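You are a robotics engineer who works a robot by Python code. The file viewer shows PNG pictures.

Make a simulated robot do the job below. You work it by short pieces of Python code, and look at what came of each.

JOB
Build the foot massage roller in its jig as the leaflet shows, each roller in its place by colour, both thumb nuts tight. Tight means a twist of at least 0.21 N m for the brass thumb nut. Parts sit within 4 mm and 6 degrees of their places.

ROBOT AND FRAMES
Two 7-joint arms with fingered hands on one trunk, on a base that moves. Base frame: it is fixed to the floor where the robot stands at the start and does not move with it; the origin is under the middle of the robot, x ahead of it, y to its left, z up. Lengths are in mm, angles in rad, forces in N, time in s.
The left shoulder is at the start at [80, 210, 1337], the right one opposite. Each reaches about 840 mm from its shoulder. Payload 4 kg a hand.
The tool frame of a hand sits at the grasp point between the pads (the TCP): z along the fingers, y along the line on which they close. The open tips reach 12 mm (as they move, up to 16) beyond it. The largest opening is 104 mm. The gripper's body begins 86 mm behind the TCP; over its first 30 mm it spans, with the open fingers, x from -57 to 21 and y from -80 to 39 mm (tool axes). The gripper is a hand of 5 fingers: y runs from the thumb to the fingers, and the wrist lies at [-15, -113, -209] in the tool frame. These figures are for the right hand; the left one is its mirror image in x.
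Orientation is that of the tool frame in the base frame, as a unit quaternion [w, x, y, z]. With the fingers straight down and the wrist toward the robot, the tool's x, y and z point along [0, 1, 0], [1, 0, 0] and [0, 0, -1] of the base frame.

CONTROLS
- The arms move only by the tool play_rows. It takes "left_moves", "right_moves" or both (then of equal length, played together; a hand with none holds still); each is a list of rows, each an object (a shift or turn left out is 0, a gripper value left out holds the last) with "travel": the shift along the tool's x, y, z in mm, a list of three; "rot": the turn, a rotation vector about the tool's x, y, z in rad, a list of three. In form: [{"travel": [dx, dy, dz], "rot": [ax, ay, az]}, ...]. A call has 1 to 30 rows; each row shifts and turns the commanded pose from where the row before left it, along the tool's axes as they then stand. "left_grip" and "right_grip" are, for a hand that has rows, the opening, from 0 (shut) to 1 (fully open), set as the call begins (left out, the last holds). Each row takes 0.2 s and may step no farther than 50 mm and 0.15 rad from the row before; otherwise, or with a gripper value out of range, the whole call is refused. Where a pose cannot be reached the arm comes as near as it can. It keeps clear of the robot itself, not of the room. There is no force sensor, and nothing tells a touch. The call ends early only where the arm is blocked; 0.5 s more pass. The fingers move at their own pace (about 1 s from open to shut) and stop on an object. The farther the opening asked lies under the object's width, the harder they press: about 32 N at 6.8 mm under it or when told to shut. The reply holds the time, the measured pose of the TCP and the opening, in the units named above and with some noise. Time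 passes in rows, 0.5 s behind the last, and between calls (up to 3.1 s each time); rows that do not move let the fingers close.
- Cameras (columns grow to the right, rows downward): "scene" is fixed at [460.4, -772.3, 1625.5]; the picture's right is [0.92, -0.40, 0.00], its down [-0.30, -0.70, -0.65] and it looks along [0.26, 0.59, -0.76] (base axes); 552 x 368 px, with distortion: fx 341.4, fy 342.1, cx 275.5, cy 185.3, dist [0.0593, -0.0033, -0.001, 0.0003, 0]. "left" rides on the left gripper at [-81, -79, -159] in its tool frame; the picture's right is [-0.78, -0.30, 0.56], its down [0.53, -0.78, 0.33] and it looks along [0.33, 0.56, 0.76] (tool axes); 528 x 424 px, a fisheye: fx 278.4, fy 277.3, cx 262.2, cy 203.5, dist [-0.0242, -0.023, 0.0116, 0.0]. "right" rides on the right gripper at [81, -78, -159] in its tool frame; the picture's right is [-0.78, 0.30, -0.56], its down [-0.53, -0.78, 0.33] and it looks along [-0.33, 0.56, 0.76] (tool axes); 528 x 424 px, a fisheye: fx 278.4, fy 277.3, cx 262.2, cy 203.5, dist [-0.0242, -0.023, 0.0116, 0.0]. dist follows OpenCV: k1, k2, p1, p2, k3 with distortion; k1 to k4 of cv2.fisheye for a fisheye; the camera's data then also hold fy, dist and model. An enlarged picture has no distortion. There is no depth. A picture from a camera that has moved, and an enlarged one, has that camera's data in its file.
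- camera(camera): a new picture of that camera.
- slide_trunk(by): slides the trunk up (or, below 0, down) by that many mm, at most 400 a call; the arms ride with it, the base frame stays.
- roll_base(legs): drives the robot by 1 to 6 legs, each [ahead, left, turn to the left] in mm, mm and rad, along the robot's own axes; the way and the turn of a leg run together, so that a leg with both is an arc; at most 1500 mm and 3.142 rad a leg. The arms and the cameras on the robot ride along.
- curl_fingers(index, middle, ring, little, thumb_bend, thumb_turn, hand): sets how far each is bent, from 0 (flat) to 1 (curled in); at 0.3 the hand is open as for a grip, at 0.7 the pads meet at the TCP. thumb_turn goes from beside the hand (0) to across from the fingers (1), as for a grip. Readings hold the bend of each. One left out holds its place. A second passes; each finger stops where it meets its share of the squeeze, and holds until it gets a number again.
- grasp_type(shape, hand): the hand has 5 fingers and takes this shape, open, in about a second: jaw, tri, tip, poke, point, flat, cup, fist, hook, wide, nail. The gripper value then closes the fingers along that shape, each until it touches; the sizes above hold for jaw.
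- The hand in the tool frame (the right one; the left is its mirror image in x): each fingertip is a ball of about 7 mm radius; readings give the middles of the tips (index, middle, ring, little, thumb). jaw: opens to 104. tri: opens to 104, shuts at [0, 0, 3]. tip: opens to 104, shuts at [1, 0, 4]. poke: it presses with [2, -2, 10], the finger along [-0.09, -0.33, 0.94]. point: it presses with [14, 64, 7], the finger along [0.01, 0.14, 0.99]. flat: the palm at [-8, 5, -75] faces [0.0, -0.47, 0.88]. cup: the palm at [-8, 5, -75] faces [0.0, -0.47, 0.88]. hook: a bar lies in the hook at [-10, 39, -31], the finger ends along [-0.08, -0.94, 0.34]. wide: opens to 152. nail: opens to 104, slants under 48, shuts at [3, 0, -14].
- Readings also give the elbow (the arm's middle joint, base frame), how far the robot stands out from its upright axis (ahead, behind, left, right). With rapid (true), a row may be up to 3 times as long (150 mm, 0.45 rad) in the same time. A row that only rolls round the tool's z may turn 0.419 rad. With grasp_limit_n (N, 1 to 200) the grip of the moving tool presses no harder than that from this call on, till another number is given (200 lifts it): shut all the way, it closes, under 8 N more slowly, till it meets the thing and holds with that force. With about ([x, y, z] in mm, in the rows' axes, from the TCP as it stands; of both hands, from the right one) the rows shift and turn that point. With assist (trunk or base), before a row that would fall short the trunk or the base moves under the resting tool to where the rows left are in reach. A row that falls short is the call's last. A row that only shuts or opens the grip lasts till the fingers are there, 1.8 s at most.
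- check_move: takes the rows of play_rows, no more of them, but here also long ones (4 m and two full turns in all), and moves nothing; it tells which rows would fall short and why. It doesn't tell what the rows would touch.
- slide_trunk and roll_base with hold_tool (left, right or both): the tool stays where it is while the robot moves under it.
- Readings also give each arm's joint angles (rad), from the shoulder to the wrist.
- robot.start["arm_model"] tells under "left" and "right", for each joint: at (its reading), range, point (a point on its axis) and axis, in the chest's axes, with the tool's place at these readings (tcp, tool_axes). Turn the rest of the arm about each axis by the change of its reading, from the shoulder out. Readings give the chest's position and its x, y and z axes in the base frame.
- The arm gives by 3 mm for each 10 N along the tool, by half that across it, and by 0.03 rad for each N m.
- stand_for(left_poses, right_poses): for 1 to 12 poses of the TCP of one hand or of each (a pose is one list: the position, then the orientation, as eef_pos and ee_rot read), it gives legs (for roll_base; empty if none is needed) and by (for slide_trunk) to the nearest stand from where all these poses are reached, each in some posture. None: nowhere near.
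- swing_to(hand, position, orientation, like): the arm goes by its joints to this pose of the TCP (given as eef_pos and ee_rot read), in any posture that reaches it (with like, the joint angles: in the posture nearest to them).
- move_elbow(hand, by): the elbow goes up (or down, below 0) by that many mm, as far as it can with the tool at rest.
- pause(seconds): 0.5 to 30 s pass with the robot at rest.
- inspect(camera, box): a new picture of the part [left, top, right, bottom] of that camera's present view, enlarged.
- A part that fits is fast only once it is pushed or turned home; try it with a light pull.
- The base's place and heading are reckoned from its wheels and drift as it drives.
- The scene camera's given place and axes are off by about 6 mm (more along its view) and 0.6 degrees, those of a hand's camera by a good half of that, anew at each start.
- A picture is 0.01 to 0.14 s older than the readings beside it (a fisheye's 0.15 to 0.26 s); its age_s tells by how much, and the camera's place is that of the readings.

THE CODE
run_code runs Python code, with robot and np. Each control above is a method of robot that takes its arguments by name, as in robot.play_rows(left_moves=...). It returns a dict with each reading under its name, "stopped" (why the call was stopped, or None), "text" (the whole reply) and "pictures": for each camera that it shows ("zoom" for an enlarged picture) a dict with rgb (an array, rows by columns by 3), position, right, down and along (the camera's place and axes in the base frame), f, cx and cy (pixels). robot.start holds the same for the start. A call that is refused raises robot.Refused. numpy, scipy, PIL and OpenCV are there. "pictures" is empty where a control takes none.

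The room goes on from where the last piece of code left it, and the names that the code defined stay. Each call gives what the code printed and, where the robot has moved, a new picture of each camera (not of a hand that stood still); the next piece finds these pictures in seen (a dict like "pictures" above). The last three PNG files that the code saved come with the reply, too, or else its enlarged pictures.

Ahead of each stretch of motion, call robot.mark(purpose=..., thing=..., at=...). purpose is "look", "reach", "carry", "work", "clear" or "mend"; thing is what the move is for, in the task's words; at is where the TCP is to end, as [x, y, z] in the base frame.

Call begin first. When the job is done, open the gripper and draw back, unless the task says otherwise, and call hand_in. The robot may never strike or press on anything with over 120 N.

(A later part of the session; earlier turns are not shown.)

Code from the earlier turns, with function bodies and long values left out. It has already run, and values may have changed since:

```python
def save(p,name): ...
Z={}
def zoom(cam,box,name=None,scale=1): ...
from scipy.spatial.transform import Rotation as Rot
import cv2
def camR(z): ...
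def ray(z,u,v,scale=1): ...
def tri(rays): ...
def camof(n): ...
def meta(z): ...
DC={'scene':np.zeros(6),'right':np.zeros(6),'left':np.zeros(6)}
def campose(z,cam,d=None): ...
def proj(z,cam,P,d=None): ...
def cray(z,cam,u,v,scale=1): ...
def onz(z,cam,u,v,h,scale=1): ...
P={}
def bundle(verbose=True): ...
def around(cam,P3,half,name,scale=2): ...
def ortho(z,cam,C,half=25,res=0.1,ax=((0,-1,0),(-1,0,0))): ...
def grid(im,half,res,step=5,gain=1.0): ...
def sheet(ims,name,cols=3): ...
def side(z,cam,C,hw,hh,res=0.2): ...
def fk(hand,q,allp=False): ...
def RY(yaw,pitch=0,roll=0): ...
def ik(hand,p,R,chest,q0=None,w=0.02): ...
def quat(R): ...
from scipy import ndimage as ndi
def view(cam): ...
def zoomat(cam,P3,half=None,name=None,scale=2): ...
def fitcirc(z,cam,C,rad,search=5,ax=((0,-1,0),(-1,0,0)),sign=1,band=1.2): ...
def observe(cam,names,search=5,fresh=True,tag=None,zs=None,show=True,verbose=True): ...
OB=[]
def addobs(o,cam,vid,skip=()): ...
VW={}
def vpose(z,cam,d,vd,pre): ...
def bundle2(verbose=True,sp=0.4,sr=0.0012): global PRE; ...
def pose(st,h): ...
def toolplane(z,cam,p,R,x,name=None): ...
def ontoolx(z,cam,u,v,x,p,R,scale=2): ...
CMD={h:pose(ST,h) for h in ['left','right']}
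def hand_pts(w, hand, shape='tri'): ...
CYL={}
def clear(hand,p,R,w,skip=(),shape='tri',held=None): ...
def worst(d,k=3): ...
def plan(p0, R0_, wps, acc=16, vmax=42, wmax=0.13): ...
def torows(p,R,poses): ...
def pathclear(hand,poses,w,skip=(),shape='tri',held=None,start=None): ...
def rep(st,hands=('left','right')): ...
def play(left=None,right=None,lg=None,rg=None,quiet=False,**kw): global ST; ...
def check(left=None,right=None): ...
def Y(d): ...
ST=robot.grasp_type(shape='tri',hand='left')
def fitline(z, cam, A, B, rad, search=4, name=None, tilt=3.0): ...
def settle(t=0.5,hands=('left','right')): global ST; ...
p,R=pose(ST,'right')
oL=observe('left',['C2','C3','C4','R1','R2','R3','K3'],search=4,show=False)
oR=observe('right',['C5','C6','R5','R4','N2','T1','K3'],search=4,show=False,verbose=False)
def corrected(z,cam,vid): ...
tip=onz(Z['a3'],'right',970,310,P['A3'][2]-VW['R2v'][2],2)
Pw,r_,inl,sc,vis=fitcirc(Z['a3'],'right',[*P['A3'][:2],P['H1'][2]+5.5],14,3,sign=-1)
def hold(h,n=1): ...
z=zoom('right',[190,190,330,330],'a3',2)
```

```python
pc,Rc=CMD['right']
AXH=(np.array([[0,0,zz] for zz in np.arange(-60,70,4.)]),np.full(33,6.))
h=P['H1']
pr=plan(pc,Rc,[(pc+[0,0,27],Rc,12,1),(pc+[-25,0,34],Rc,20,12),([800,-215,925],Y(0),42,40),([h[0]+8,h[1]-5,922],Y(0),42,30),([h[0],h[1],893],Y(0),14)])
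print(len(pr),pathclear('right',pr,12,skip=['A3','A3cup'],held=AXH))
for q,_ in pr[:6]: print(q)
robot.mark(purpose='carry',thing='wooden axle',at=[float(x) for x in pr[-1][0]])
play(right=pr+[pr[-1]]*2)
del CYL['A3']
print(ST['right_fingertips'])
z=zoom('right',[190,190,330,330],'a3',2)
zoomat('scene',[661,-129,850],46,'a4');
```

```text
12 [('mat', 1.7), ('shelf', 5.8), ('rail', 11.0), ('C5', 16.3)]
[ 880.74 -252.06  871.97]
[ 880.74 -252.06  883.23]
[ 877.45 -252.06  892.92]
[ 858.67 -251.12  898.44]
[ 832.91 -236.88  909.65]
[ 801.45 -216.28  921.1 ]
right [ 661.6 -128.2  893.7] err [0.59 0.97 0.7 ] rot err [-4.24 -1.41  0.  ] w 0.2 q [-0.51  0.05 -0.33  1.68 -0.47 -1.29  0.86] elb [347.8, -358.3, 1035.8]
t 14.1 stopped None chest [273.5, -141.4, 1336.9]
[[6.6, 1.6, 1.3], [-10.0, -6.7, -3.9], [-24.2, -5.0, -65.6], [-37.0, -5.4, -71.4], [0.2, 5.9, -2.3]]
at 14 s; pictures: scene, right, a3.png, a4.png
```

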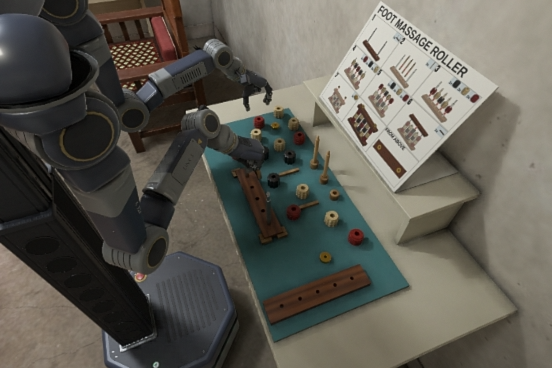

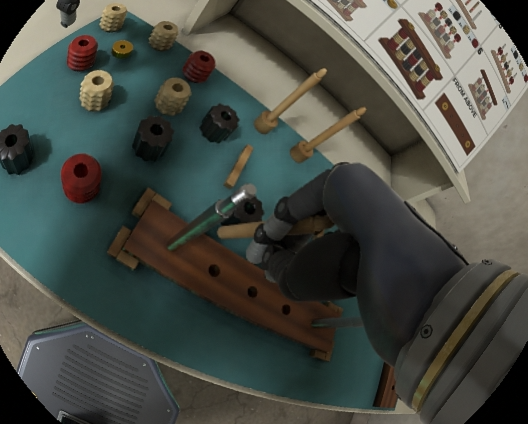

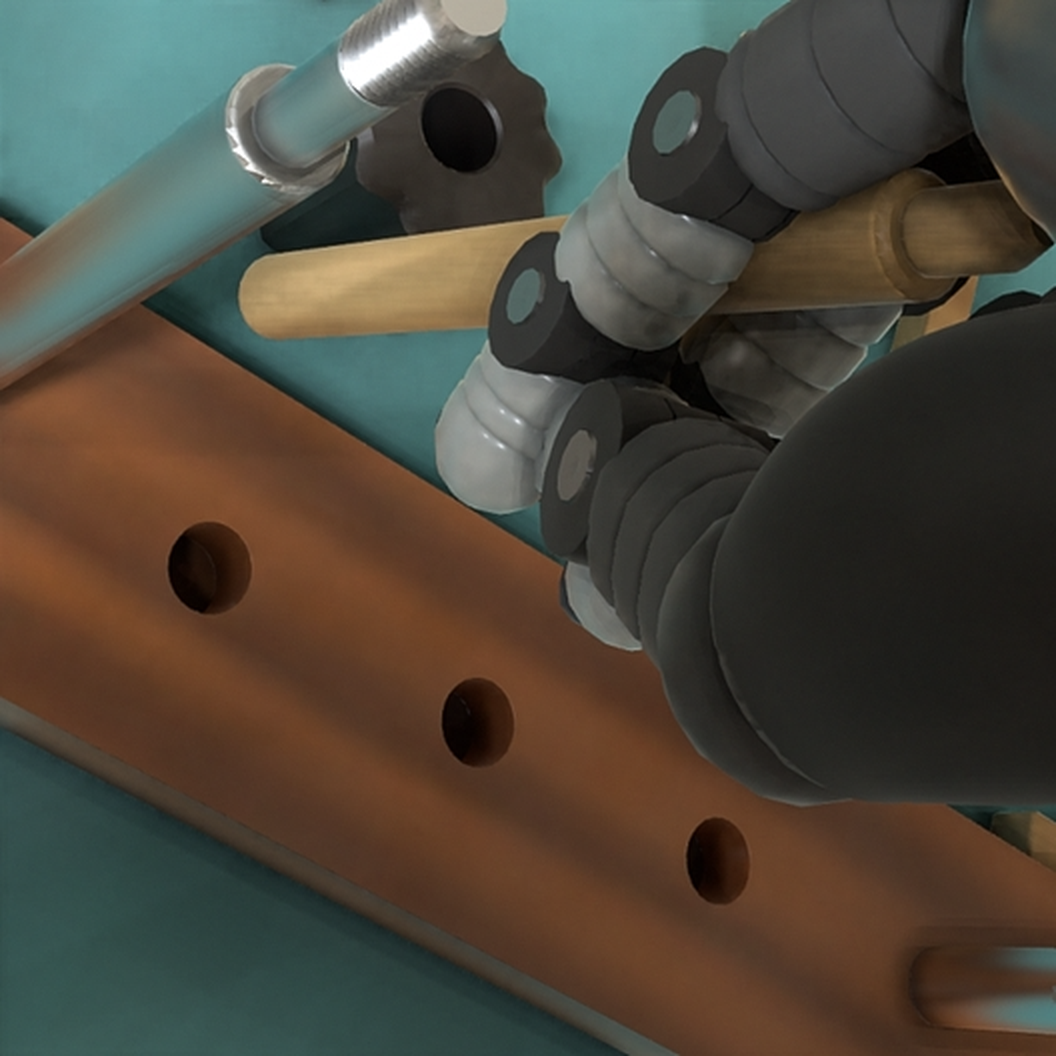

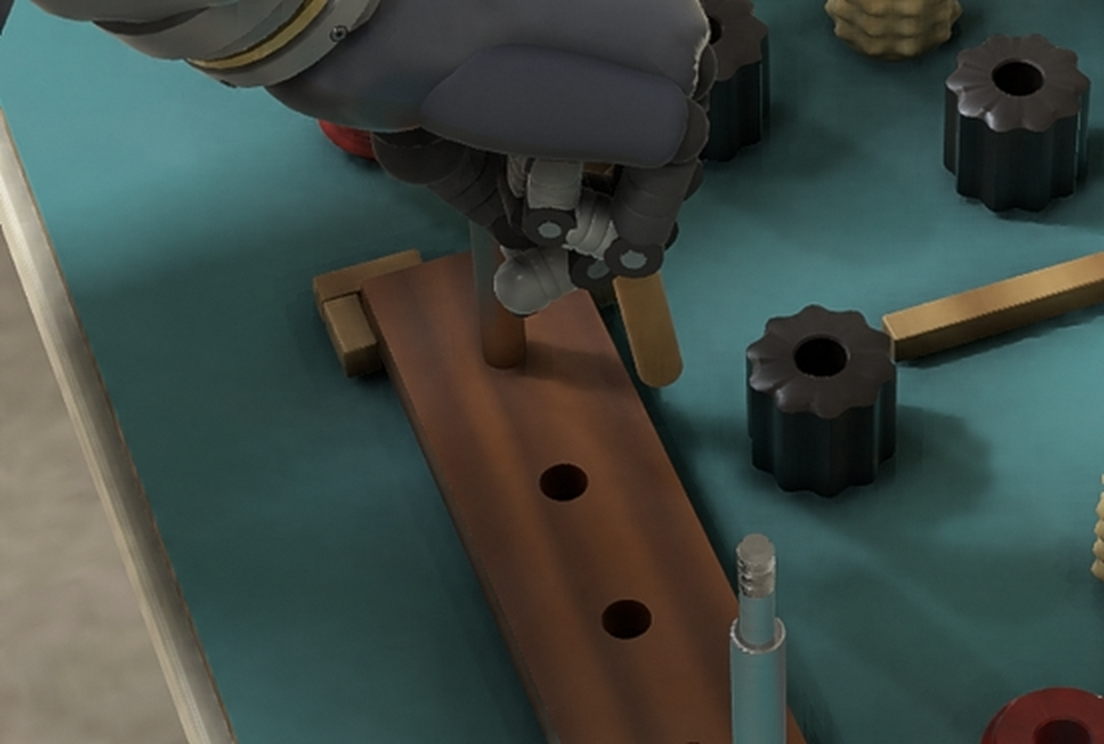

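```python
p,R=pose(ST,'right')
B,e=tri([cray(Z['a3'],'right',272,296,2),cray(Z['a4'],'scene',660,368,2)]); print('bottom',B,e,(B-p)@R)
o,d=cray(Z['a3'],'right',925,236,2)
for t in np.arange(120,175,1.):
    S=o+d*t
    if abs(np.linalg.norm(S-B)-122)<0.6: print('shoulder',S,(S-p)@R)
print(Z['a3']['f'])
zoom('right',[230,170,380,320],'a5',2)
zoomat('scene',[670,-129,900],46,'a6');
z=view('left'); print(proj(z,'left',B)); save(z,'lv.png')
```

```text
bottom [ 694.8  -115.05  822.44] [0.8, 0.8] [13.45 33.1  71.25]
shoulder [ 675.34 -130.12  942.26] [ -2.13  13.81 -48.53]
shoulder [ 675.89 -130.64  941.6 ] [ -2.65  14.35 -47.87]
944.0
[592.61 245.7 ]
at 14 s; pictures: a5.png, a6.png, lv.png
```

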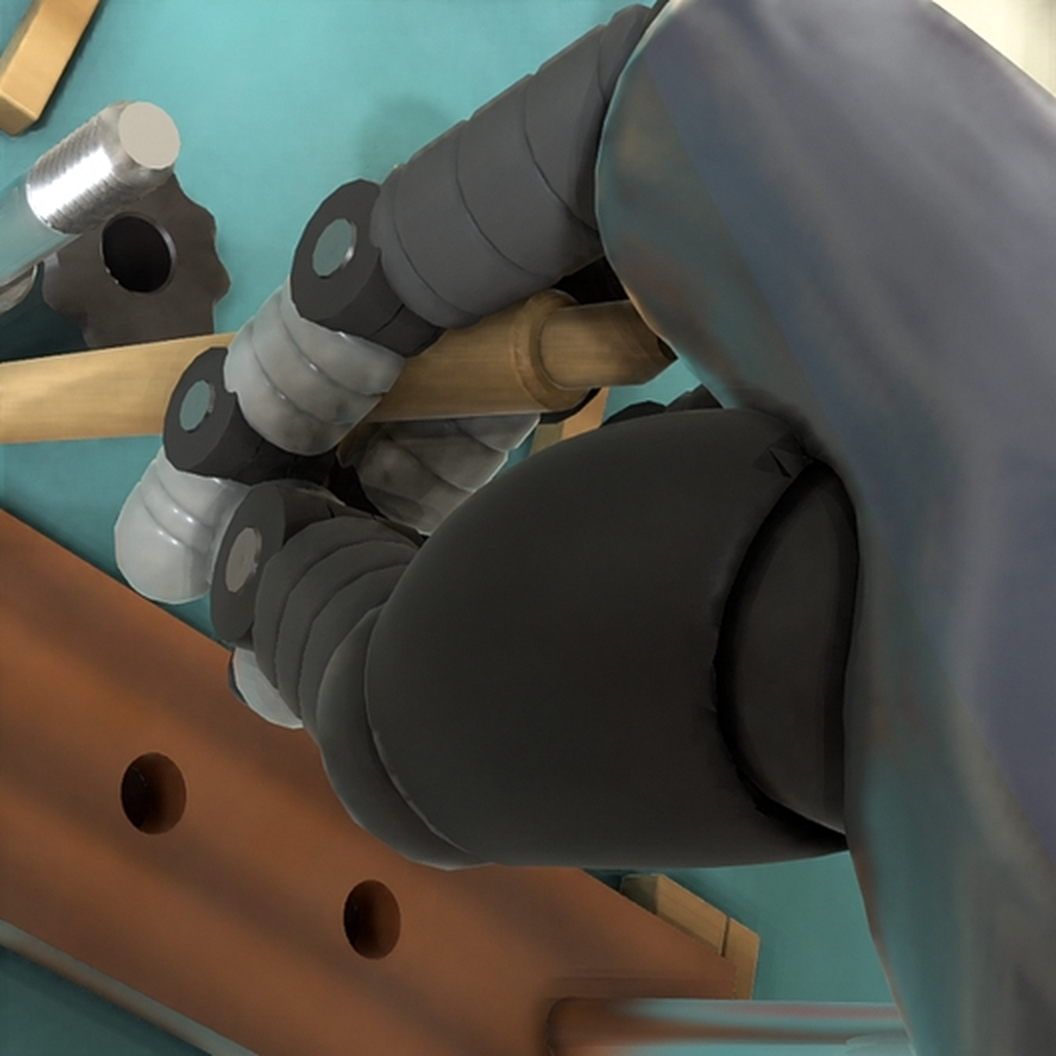

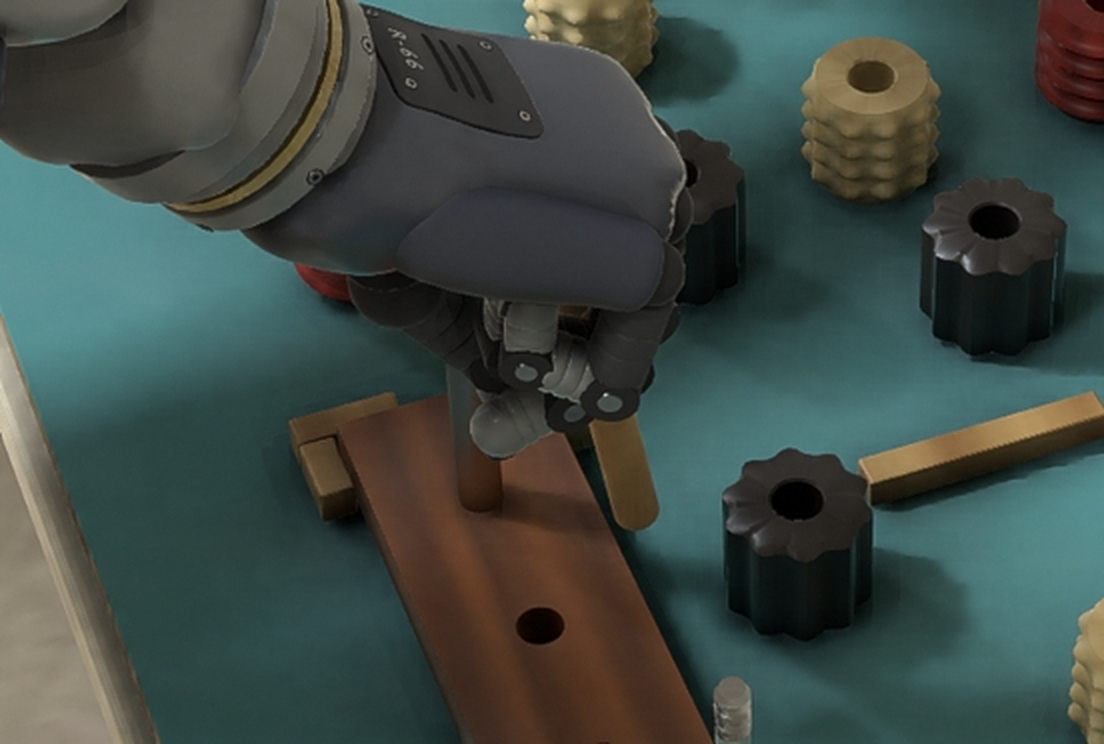

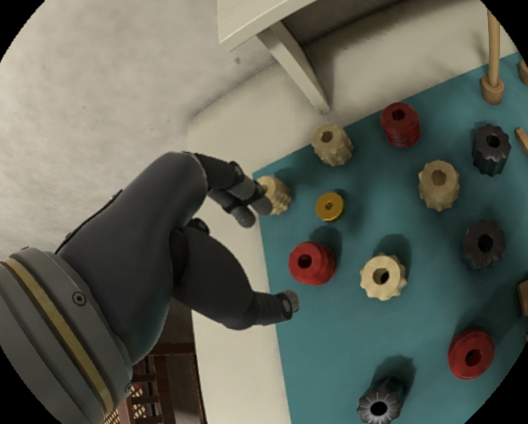

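```python
for tp in ST['right_fingertips']:
    w=p+R@np.array(tp); print(tp,(proj(Z['a3'],'right',w)+.5)*2-.5,(proj(Z['a4'],'scene',w)+.5)*2-.5)
Q,e=tri([cray(Z['a3'],'right',612,598,2),cray(Z['a4'],'scene',522,284,2)]); print('middle tip',(Q-p)@R,e)
settle(1.0,['right']); print(ST['right_fingertips'],ST['right_bend'])
view('right');view('scene')
z=zoom('right',[190,190,330,330],'a7',2)
zoomat('scene',[661,-129,850],46,'a8');
```

```text
[6.6, 1.6, 1.3] [505.83 421.21] [543.32 233.35]
[-10.0, -6.7, -3.9] [635.37 558.64] [534.3  274.77]
[-24.2, -5.0, -65.6] [1226.52  508.25] [548.12 129.35]
[-37.0, -5.4, -71.4] [1390.92  573.98] [565.45 148.96]
[0.2, 5.9, -2.3] [584.68 407.46] [568.52 235.65]
middle tip [ -9.97 -10.34  -1.82] [0.4, 0.4]
right [ 662.  -128.3  893.9] err [0.99 0.87 0.9 ] rot err [-1.41 -1.41  0.  ] w 0.2 q [-0.51  0.05 -0.33  1.68 -0.47 -1.29  0.86] elb [347.8, -358.3, 1035.8]
t 15.1 stopped None chest [273.6, -141.4, 1336.9]
[[6.6, 1.6, 1.3], [-10.0, -6.7, -3.9], [-24.2, -5.0, -65.6], [-37.0, -5.4, -71.4], [0.4, 6.3, -2.9]] [0.72, 0.75, 1.0, 1.0, 0.77, 1.0]
at 15 s; pictures: scene, a7.png, a8.png
```

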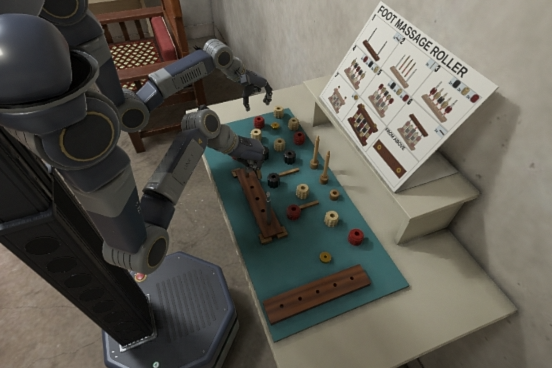

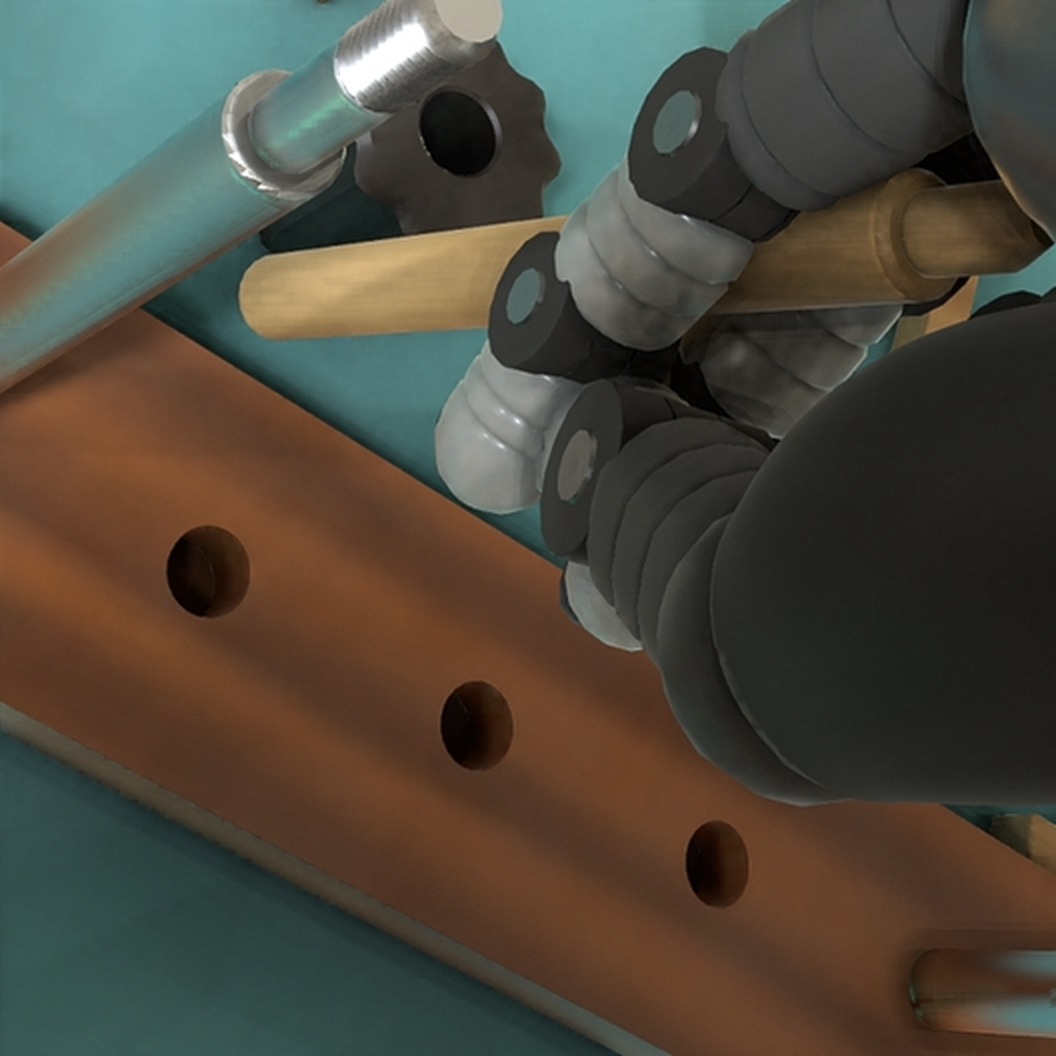

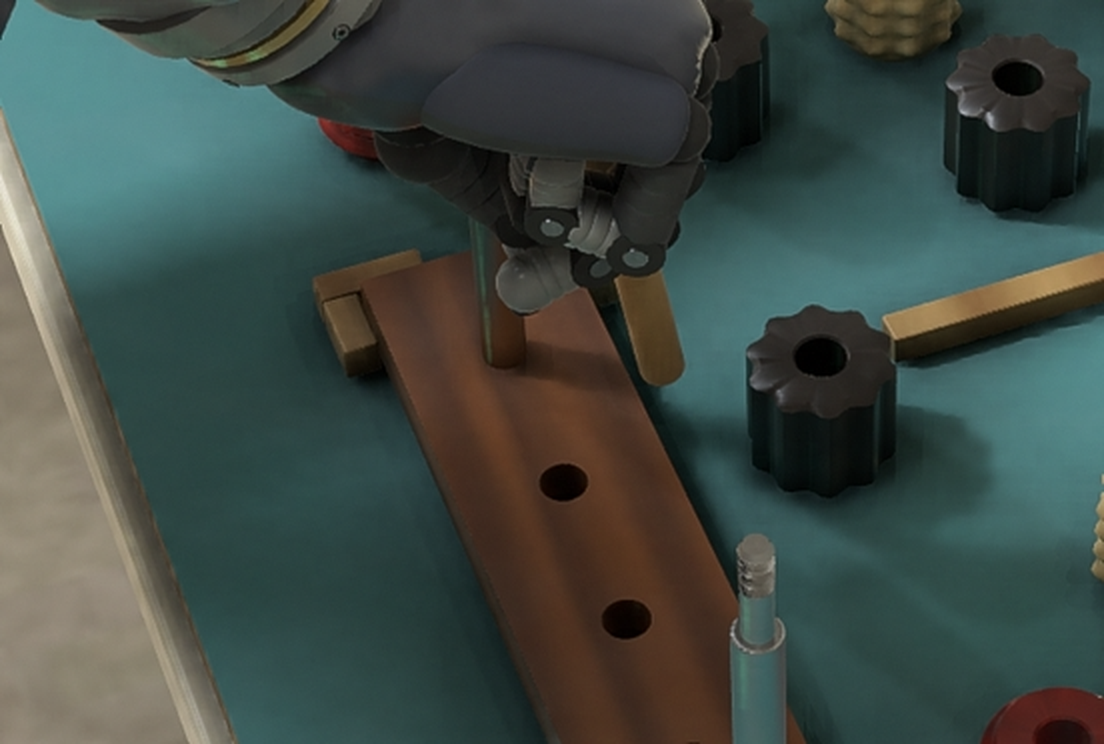

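```python
oR=observe('right',['H1','H2','H3','K1','K2','K3','K4','R3','C3','C4','R2','R1','C2'],search=3,show=False)
addobs(oR,'right','R3v')
OB.append(('SL','right','R3v',meta(Z['a5']),np.array([149,137])/2-.25+np.array([-4,4])/2,0.4))
bundle2(verbose=False,sp=0.6); print({k:v for k,v in VW.items()})
def withview(z,cam,vid):
    # picture dict whose pose includes the view's correction (to be used with the mount correction)
    vd=VW[vid]; z=dict(z); R=camR(z); o=np.array(z['position']); dR=Rot.from_rotvec(vd[3:]).as_matrix(); tcp=o+R@np.array([0,0,190.])
    z['position']=tcp+dR@(o-tcp)+vd[:3]; R=dR@R; z['right'],z['down'],z['along']=R.T; return z
def truepose(st,h,vid):
    p,R=pose(st,h); vd=VW[vid]; return p+vd[:3],Rot.from_rotvec(vd[3:]).as_matrix()@R
p,R=truepose(ST,'right','R3v')
zr=withview(Z['a7'],'right','R3v'); zs=Z['a8']
Bt=np.array([13.45,33.1,71.25]); St=np.array([-2.3,14,-48.3]); u=(St-Bt)/np.linalg.norm(St-Bt)
W=lambda s:p+R@(Bt+u*s)
f1=fitline(zr,'right',W(5),W(52),6,3); f2=fitline(zr,'right',W(98),W(117),6,3,tilt=1); f3=fitline(zs,'scene',W(5),W(38),6,3)
sheet([f1['vis'],f2['vis'],f3['vis']],'v',3)
for f in (f1,f2,f3): print(f['a'],f['b'],f['r'],f['sc'])
```

```text
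right H1 d [1.6  1.14] R 6.30 inl 1.00 sc 0.35 True
right H2 d [1.73 1.07] R 6.29 inl 1.00 sc 0.35 True
right H3 d [1.86 1.08] R 6.30 inl 1.00 sc 0.35 True
right K1 d [1.12 0.93] R 6.80 inl 0.85 sc 0.35 True
right K2 d [1.4  1.37] R 6.79 inl 0.93 sc 0.35 True
right K3 d [1.83 1.56] R 6.79 inl 0.96 sc 0.35 True
right K4 d [1.65 1.43] R 6.83 inl 0.86 sc 0.35 True
right R3 d [1.18 1.21] R 7.07 inl 0.68 sc 0.35 True
right C3 d [1.27 1.24] R 6.81 inl 0.79 sc 0.35 True
right C4 d [1.53 1.62] R 6.78 inl 1.00 sc 0.34 True
right R2 d [1.89 1.88] R 6.76 inl 0.92 sc 0.35 True
right R1 d [1.16 1.46] R 6.76 inl 0.88 sc 0.35 True
right C2 d [1.71 1.98] R 6.72 inl 0.85 sc 0.34 True
cost 37.96784029627753 151
scene [-4.64  7.64 -1.64] [-4.6   7.14  1.68] [2.48 2.21 2.63] [0.99 1.68 1.88]
right [-1.61 -3.61 -4.79] [-7.12 -3.88  6.04] [1.73 1.84 2.32] [1.66 1.25 1.81]
left [ 1.81 -0.88 -1.27] [-3.41 -4.06  7.43] [1.9  1.64 2.31] [1.7  1.5  2.02]
{'L1v': array([ 0.7 ,  0.23,  0.59, -0.  , -0.  ,  0.  ]), 'R1v': array([0.91, 0.43, 0.41, 0.  , 0.  , 0.  ]), 'preL': array([-0.5 , -0.03, -0.13,  0.  ,  0.  , -0.  ]), 'preR': array([ 0.48,  0.04,  0.18, -0.  , -0.  , -0.  ]), 'L2v': array([-0.09, -0.39, -0.44, -0.  ,  0.  ,  0.  ]), 'R2v': array([-0.6 ,  0.31, -0.4 ,  0.  , -0.  , -0.  ]), 'R3v': array([-0.64, -0.57, -0.09, -0.  ,  0.  , -0.  ])}
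0.4431487666214273 0.45294037076509047 5.950649244549046 0.9531025213505915
0.400820814785811 0.40086968923172506 6.199273409956285 0.607676255319205
0.09409050872212447 -0.18440700743573263 5.964634161839909 0.9182651542885507
at 15 s; pictures: v.png
```

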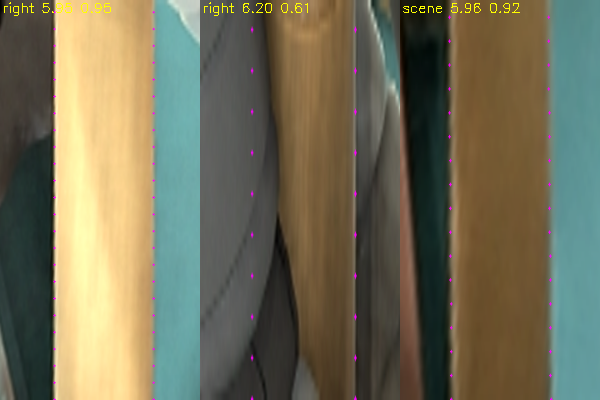

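```python
def line2(fa,fb,near):
    d=np.cross(fa['n'],fb['n']); d/=np.linalg.norm(d); d*=np.sign(d[2])
    A=np.array([fa['n'],fb['n'],d]); b=np.array([fa['n']@fa['o'],fb['n']@fb['o'],d@near])
    return np.linalg.solve(A,b),d
B,d=line2(f1,f3,W(0)); print(B,d,(B-p)@R,d@R*100,u*100)
ut=(d@R+u)/2; ut/=np.linalg.norm(ut); Bt=(B-p)@R
def upright(Rb,ut):
    a=Rb@ut; ax=np.cross(a,[0,0,1.]); s=np.linalg.norm(ax)
    return Rot.from_rotvec(ax/max(s,1e-12)*np.arcsin(s)).as_matrix()@Rb
Rn=upright(Y(0),ut)
cup=np.array([*P['A3'][:2],812.5])
pt=cup+[0,0,6]-Rn@Bt
AXH=(np.array([Bt+ut*s for s in np.arange(6,130,4.)]),np.full(31,6.))
pc,Rc=CMD['right']
pr=plan(pc,Rc,[(pc+[15,-5,24],Rc,25,15),([780,-205,925],Rn,42,30),(pt+[-25,0,12],Rn,35,15),(pt,Rn,12)])
print(pt,len(pr),pathclear('right',pr,0,held=AXH))
print(worst(clear('right',pt-[0,0,27],Rn,40)))
robot.mark(purpose='mend',thing='wooden axle',at=[float(x) for x in pt])
play(right=pr+[pr[-1]]*3)
z=zoom('right',[180,180,320,320],'a7',2)
zoomat('scene',cup+[0,0,25],46,'a8');
```

```text
[ 694.56 -116.32  822.48] [-0.16 -0.12  0.98] [12.69 33.11 71.34] [-11.97 -16.34 -97.93] [-12.9  -15.64 -97.92]
[ 860.21 -257.84  895.24] 10 [('A3cup', 5.5), ('K4', 12.0), ('rail', 15.1), ('C5', 16.1)]
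[('shelf', 20.5), ('leaflet', 37.9), ('A3cup', 38.6)]
right [ 862.1 -258.2  895.5] err [ 1.89 -0.36  0.26] rot err [-7.95 -5.07  0.96] w 0.2 q [-0.18  0.58 -0.12  1.08 -0.19 -1.22  0.27] elb [497.5, -327.7, 1075.5]
t 17.8 stopped None chest [273.4, -140.2, 1336.0]
at 18 s; pictures: scene, right, a7.png, a8.png
```

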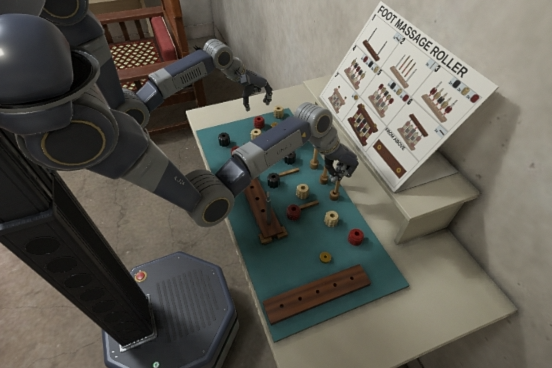

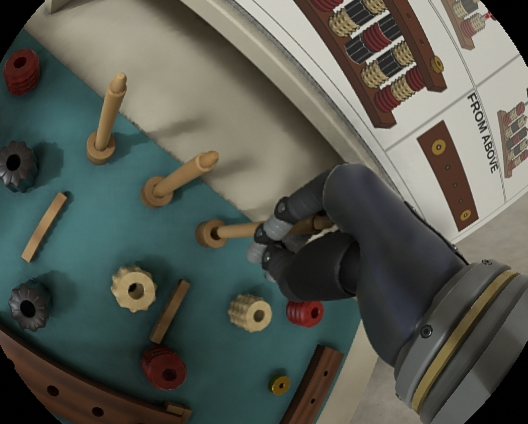

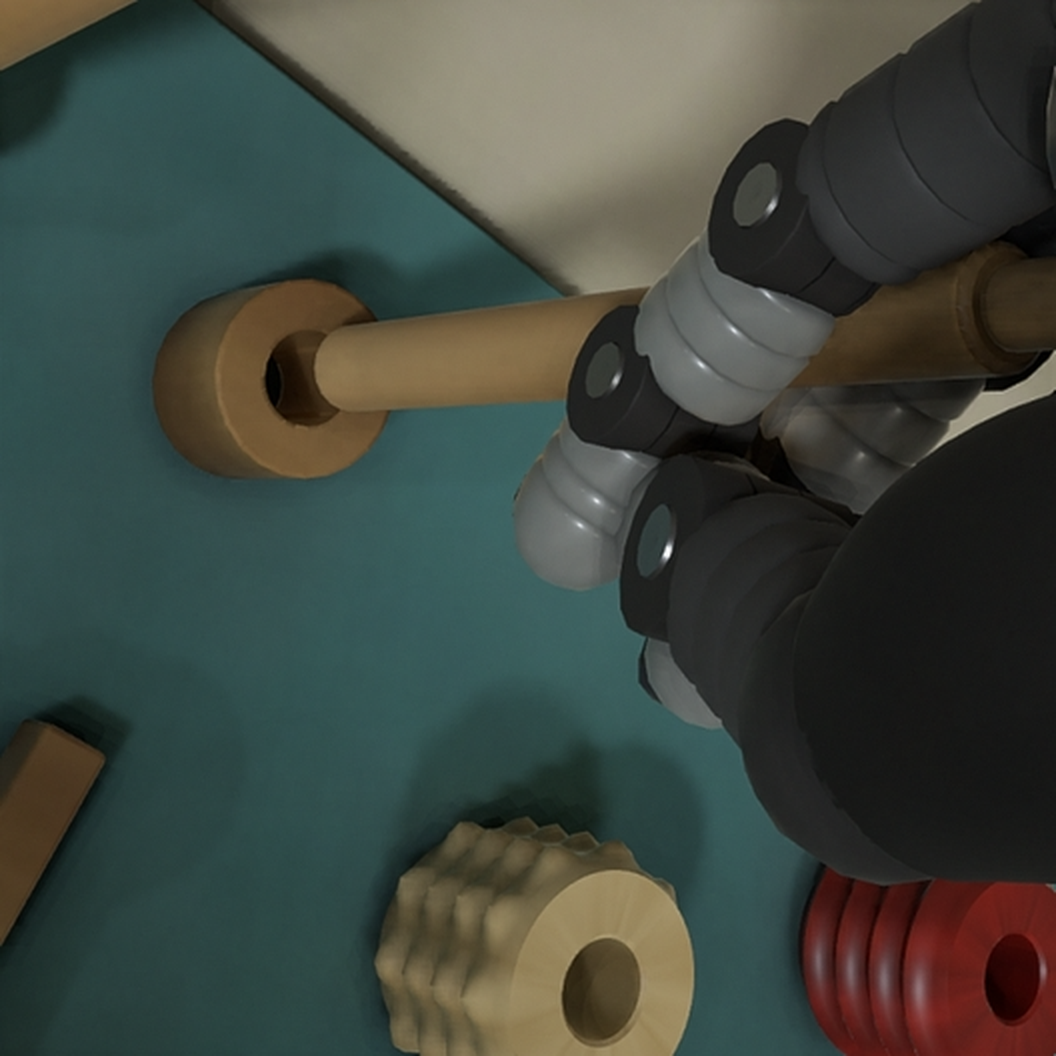

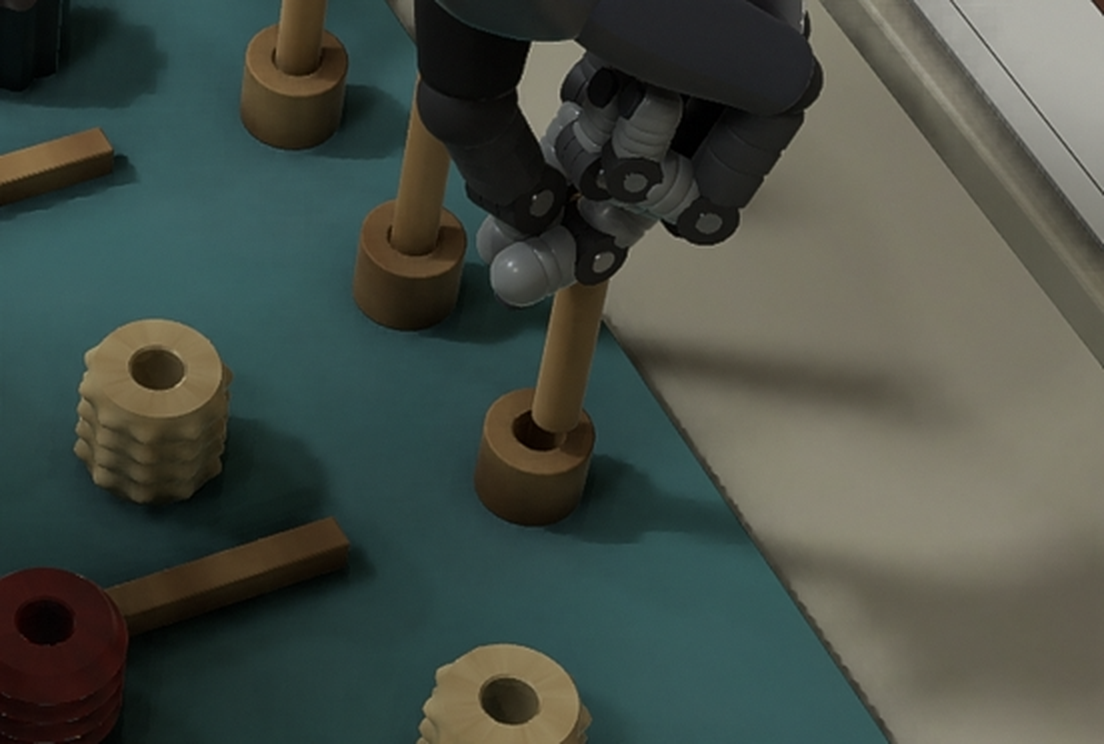

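```python
def shifted(z,dv):
    z=dict(z); z['position']=np.array(z['position'])+dv; return z
def endfit(z,cam,B,d,rad,ch=0.8):
    # where the silhouette's end lies along the axis
    o,Rr=campose(z,cam); v=(B-o)/np.linalg.norm(B-o); m=d-(d@v)*v; sn=np.linalg.norm(m); m/=sn
    ss=np.arange(-14,4,.05); rt=np.cross(v,m)
    prof=np.mean([cv2.remap(z['rgb'],*[a.astype(np.float32)[None] for a in proj(z,cam,B+ss[:,None]*m+k*rt).T],cv2.INTER_CUBIC)[0].astype(float) for k in (-.6,0,.6)],0)
    g=np.linalg.norm(ndi.gaussian_filter1d(prof,3,axis=0,order=1),axis=1); cs=abs(d@v)
    exp=min(-(rad-ch)*cs,-rad*cs+ch*sn); g=g*np.exp(-((ss-exp)/4)**2)
    return (ss[g.argmax()]-exp)/sn
def axle_vs(zr,zs,B0,d0,tgt,rad,sign,l1=(5,48),l2=(5,35),hand='right',srch=4):
    a,ra,ia,_,v1=fitcirc(zs,'scene',tgt,rad,3,sign=sign); b,rb,ib,_,v2=fitcirc(zr,hand,tgt,rad,4,sign=sign)
    print('target scene',a,ra,ia,'hand',b,rb,ib)
    zr=shifted(zr,a-b); B0=B0+a-b
    f1=fitline(zr,hand,B0+d0*l1[0],B0+d0*l1[1],6,srch); f2=fitline(zs,'scene',B0+d0*l2[0],B0+d0*l2[1],6,srch)
    B,d=line2(f1,f2,B0); e1=endfit(zr,hand,B,d,6); e2=endfit(zs,'scene',B,d,6); B=B+d*(e1+e2)/2
    sheet([f1['vis'],f2['vis'],np.vstack([v1,v2])],'v',3)
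    print('r',f1['r'],f2['r'],'sc',f1['sc'],f2['sc'],'ends',e1,e2); print('bottom-target',B-a,'tilt mrad',d[:2]*1000)
    return B,d,a,a-b
p,R=pose(ST,'right')
B,d,a,sh=axle_vs(Z['a7'],Z['a8'],p+R@Bt,R@ut,cup,14,-1,l1=(8,48),l2=(8,38))
print(fitcirc(Z['a8'],'scene',a,7,2)[:3])
```

```text
target scene [ 881.77 -254.49  812.5 ] 13.710876277693187 0.6388888888888888 hand [ 881.56 -253.05  812.5 ] 13.906952199997148 0.6944444444444444
r 5.978906164413643 5.9134722746386 sc 0.9253300457968168 0.8236342982778501 ends 0.8072030400059906 0.9328305815182333
bottom-target [ 2.33 -2.04  7.22] tilt mrad [-4.41 -2.31]
(array([ 882.25, -254.31,  812.5 ]), np.float64(6.807984709446932), np.float64(0.5416666666666666))
at 18 s; pictures: v.png
```

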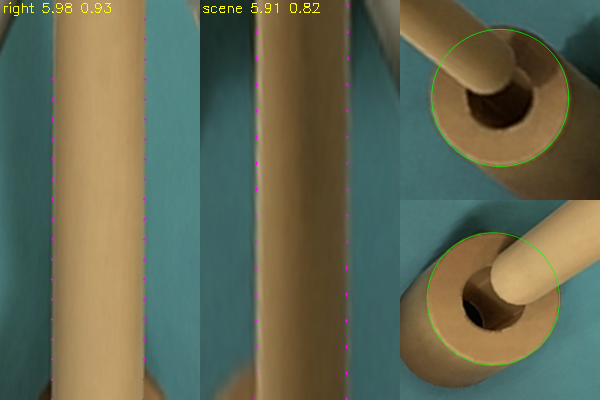

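```python
def nudge(h,dv,n=2,still=3,dR=None,**kw):
    pc,Rc=CMD[h]; dv=np.array(dv,float)
    ps=[(pc+dv*(i+1)/n,Rc if dR is None else Rot.from_rotvec(np.array(dR)*(i+1)/n).as_matrix()@Rc) for i in range(n)]
    return play(**{h:ps+[ps[-1]]*still},**kw)
nudge('right',[-2.2,2.0,-5],n=2,still=2)
zoom('right',[180,180,320,320],'a7',2); zoomat('scene',cup+[0,0,25],46,'a8')
B,d,a,sh=axle_vs(Z['a7'],Z['a8'],B+[-2.2,2,-5]-sh,d,cup,14,-1,l1=(12,48),l2=(12,38))
```

```text
right [ 859.  -256.3  891. ] err [ 0.99 -0.46  0.76] rot err [-7.95 -5.07  0.96] w 0.2 q [-0.18  0.57 -0.12  1.08 -0.19 -1.21  0.28] elb [490.4, -330.8, 1073.8]
t 18.9 stopped None chest [273.5, -140.2, 1336.0]
target scene [ 881.73 -254.53  812.5 ] 13.699254099139058 0.7361111111111112 hand [ 881.66 -254.47  812.5 ] 13.928437313260325 0.7916666666666666
r 5.959695214998125 5.813608832893453 sc 0.9286028573549026 0.8610975633148901 ends -0.3652008965313076 -2.974488156856602
bottom-target [-0.55  0.04  0.55] tilt mrad [-11.59   7.79]
at 19 s; pictures: scene, right, a7.png, a8.png, v.png
```

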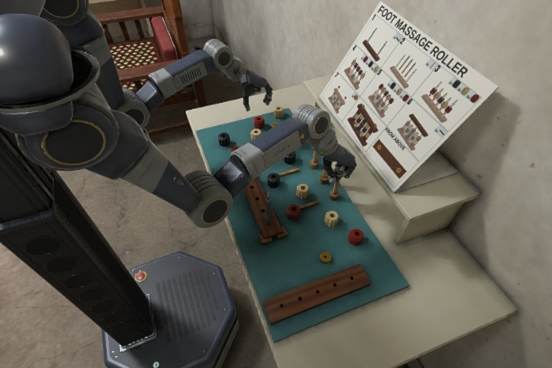

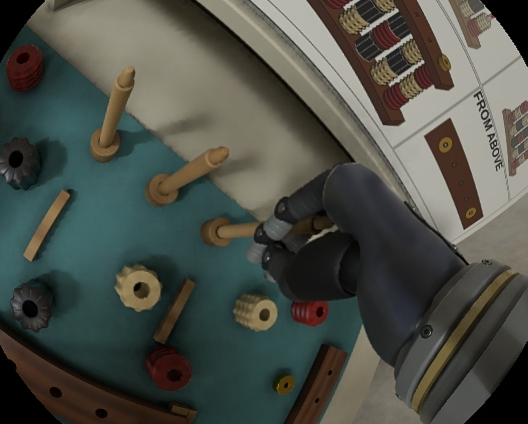

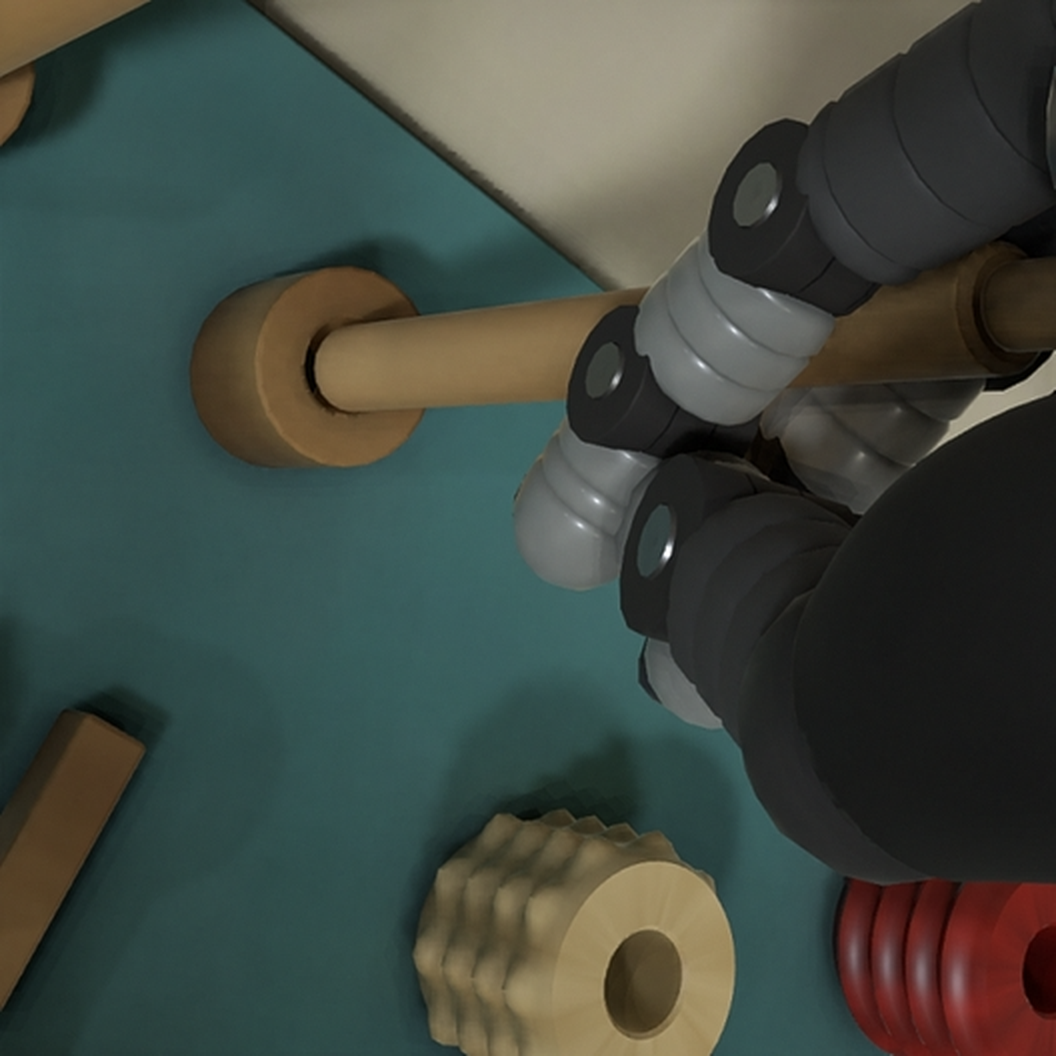

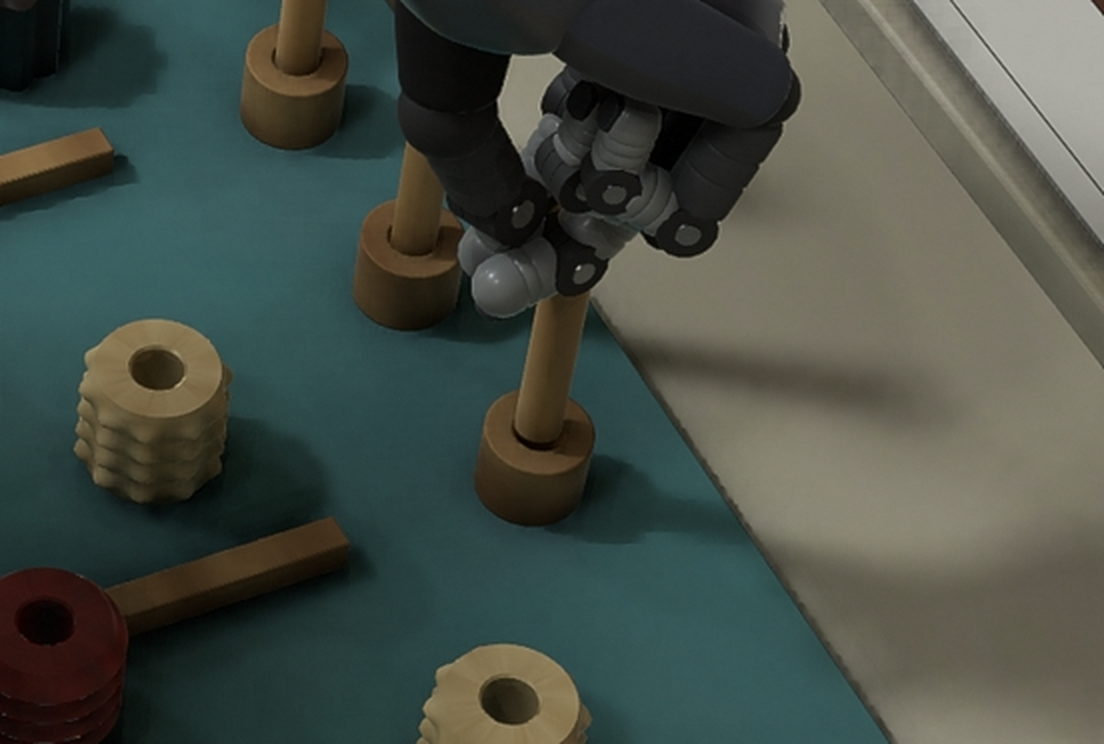

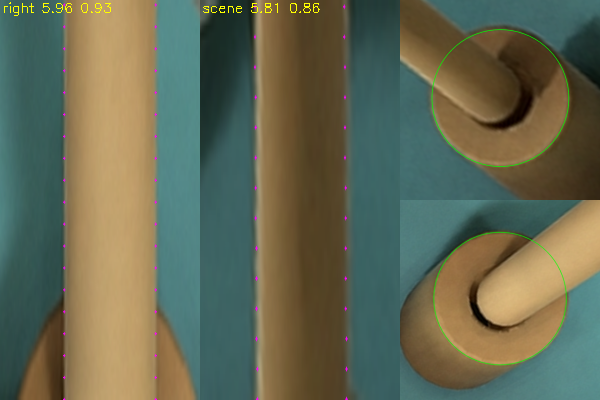

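```python
nudge('right',[0.4,0,-22],n=3,still=0)
zoomat('scene',cup+[0,0,25],46,'a8')
play(right=hold('right',2),rg=20)
print(ST['right_fingertips'])
zoom('right',[180,180,320,320],'a7',2); zoomat('scene',cup+[0,0,25],46,'a9');
```

```text
right [ 861.9 -256.   869. ] err [ 3.49 -0.16  0.76] rot err [-6.34 -3.68  2.16] w 0.2 q [-0.19  0.56 -0.13  1.02 -0.2  -1.14  0.3 ] elb [491.7, -327.9, 1074.5]
t 19.9 stopped None chest [273.5, -140.2, 1336.0]
right [ 857.8 -254.8  869.9] err [-0.61  1.04  1.66] rot err [-1.89 -2.1   4.55] w 24.3 q [-0.19  0.56 -0.13  1.02 -0.19 -1.15  0.29] elb [488.7, -327.1, 1071.4]
t 21.4 stopped None chest [271.5, -140.9, 1337.8]
[[7.7, 13.9, 3.3], [-8.9, 25.1, 4.9], [-24.8, -6.2, -55.7], [-35.5, -8.6, -61.3], [-0.3, -18.2, 3.4]]
at 21 s; pictures: scene, right, a8.png, a7.png, a9.png
```

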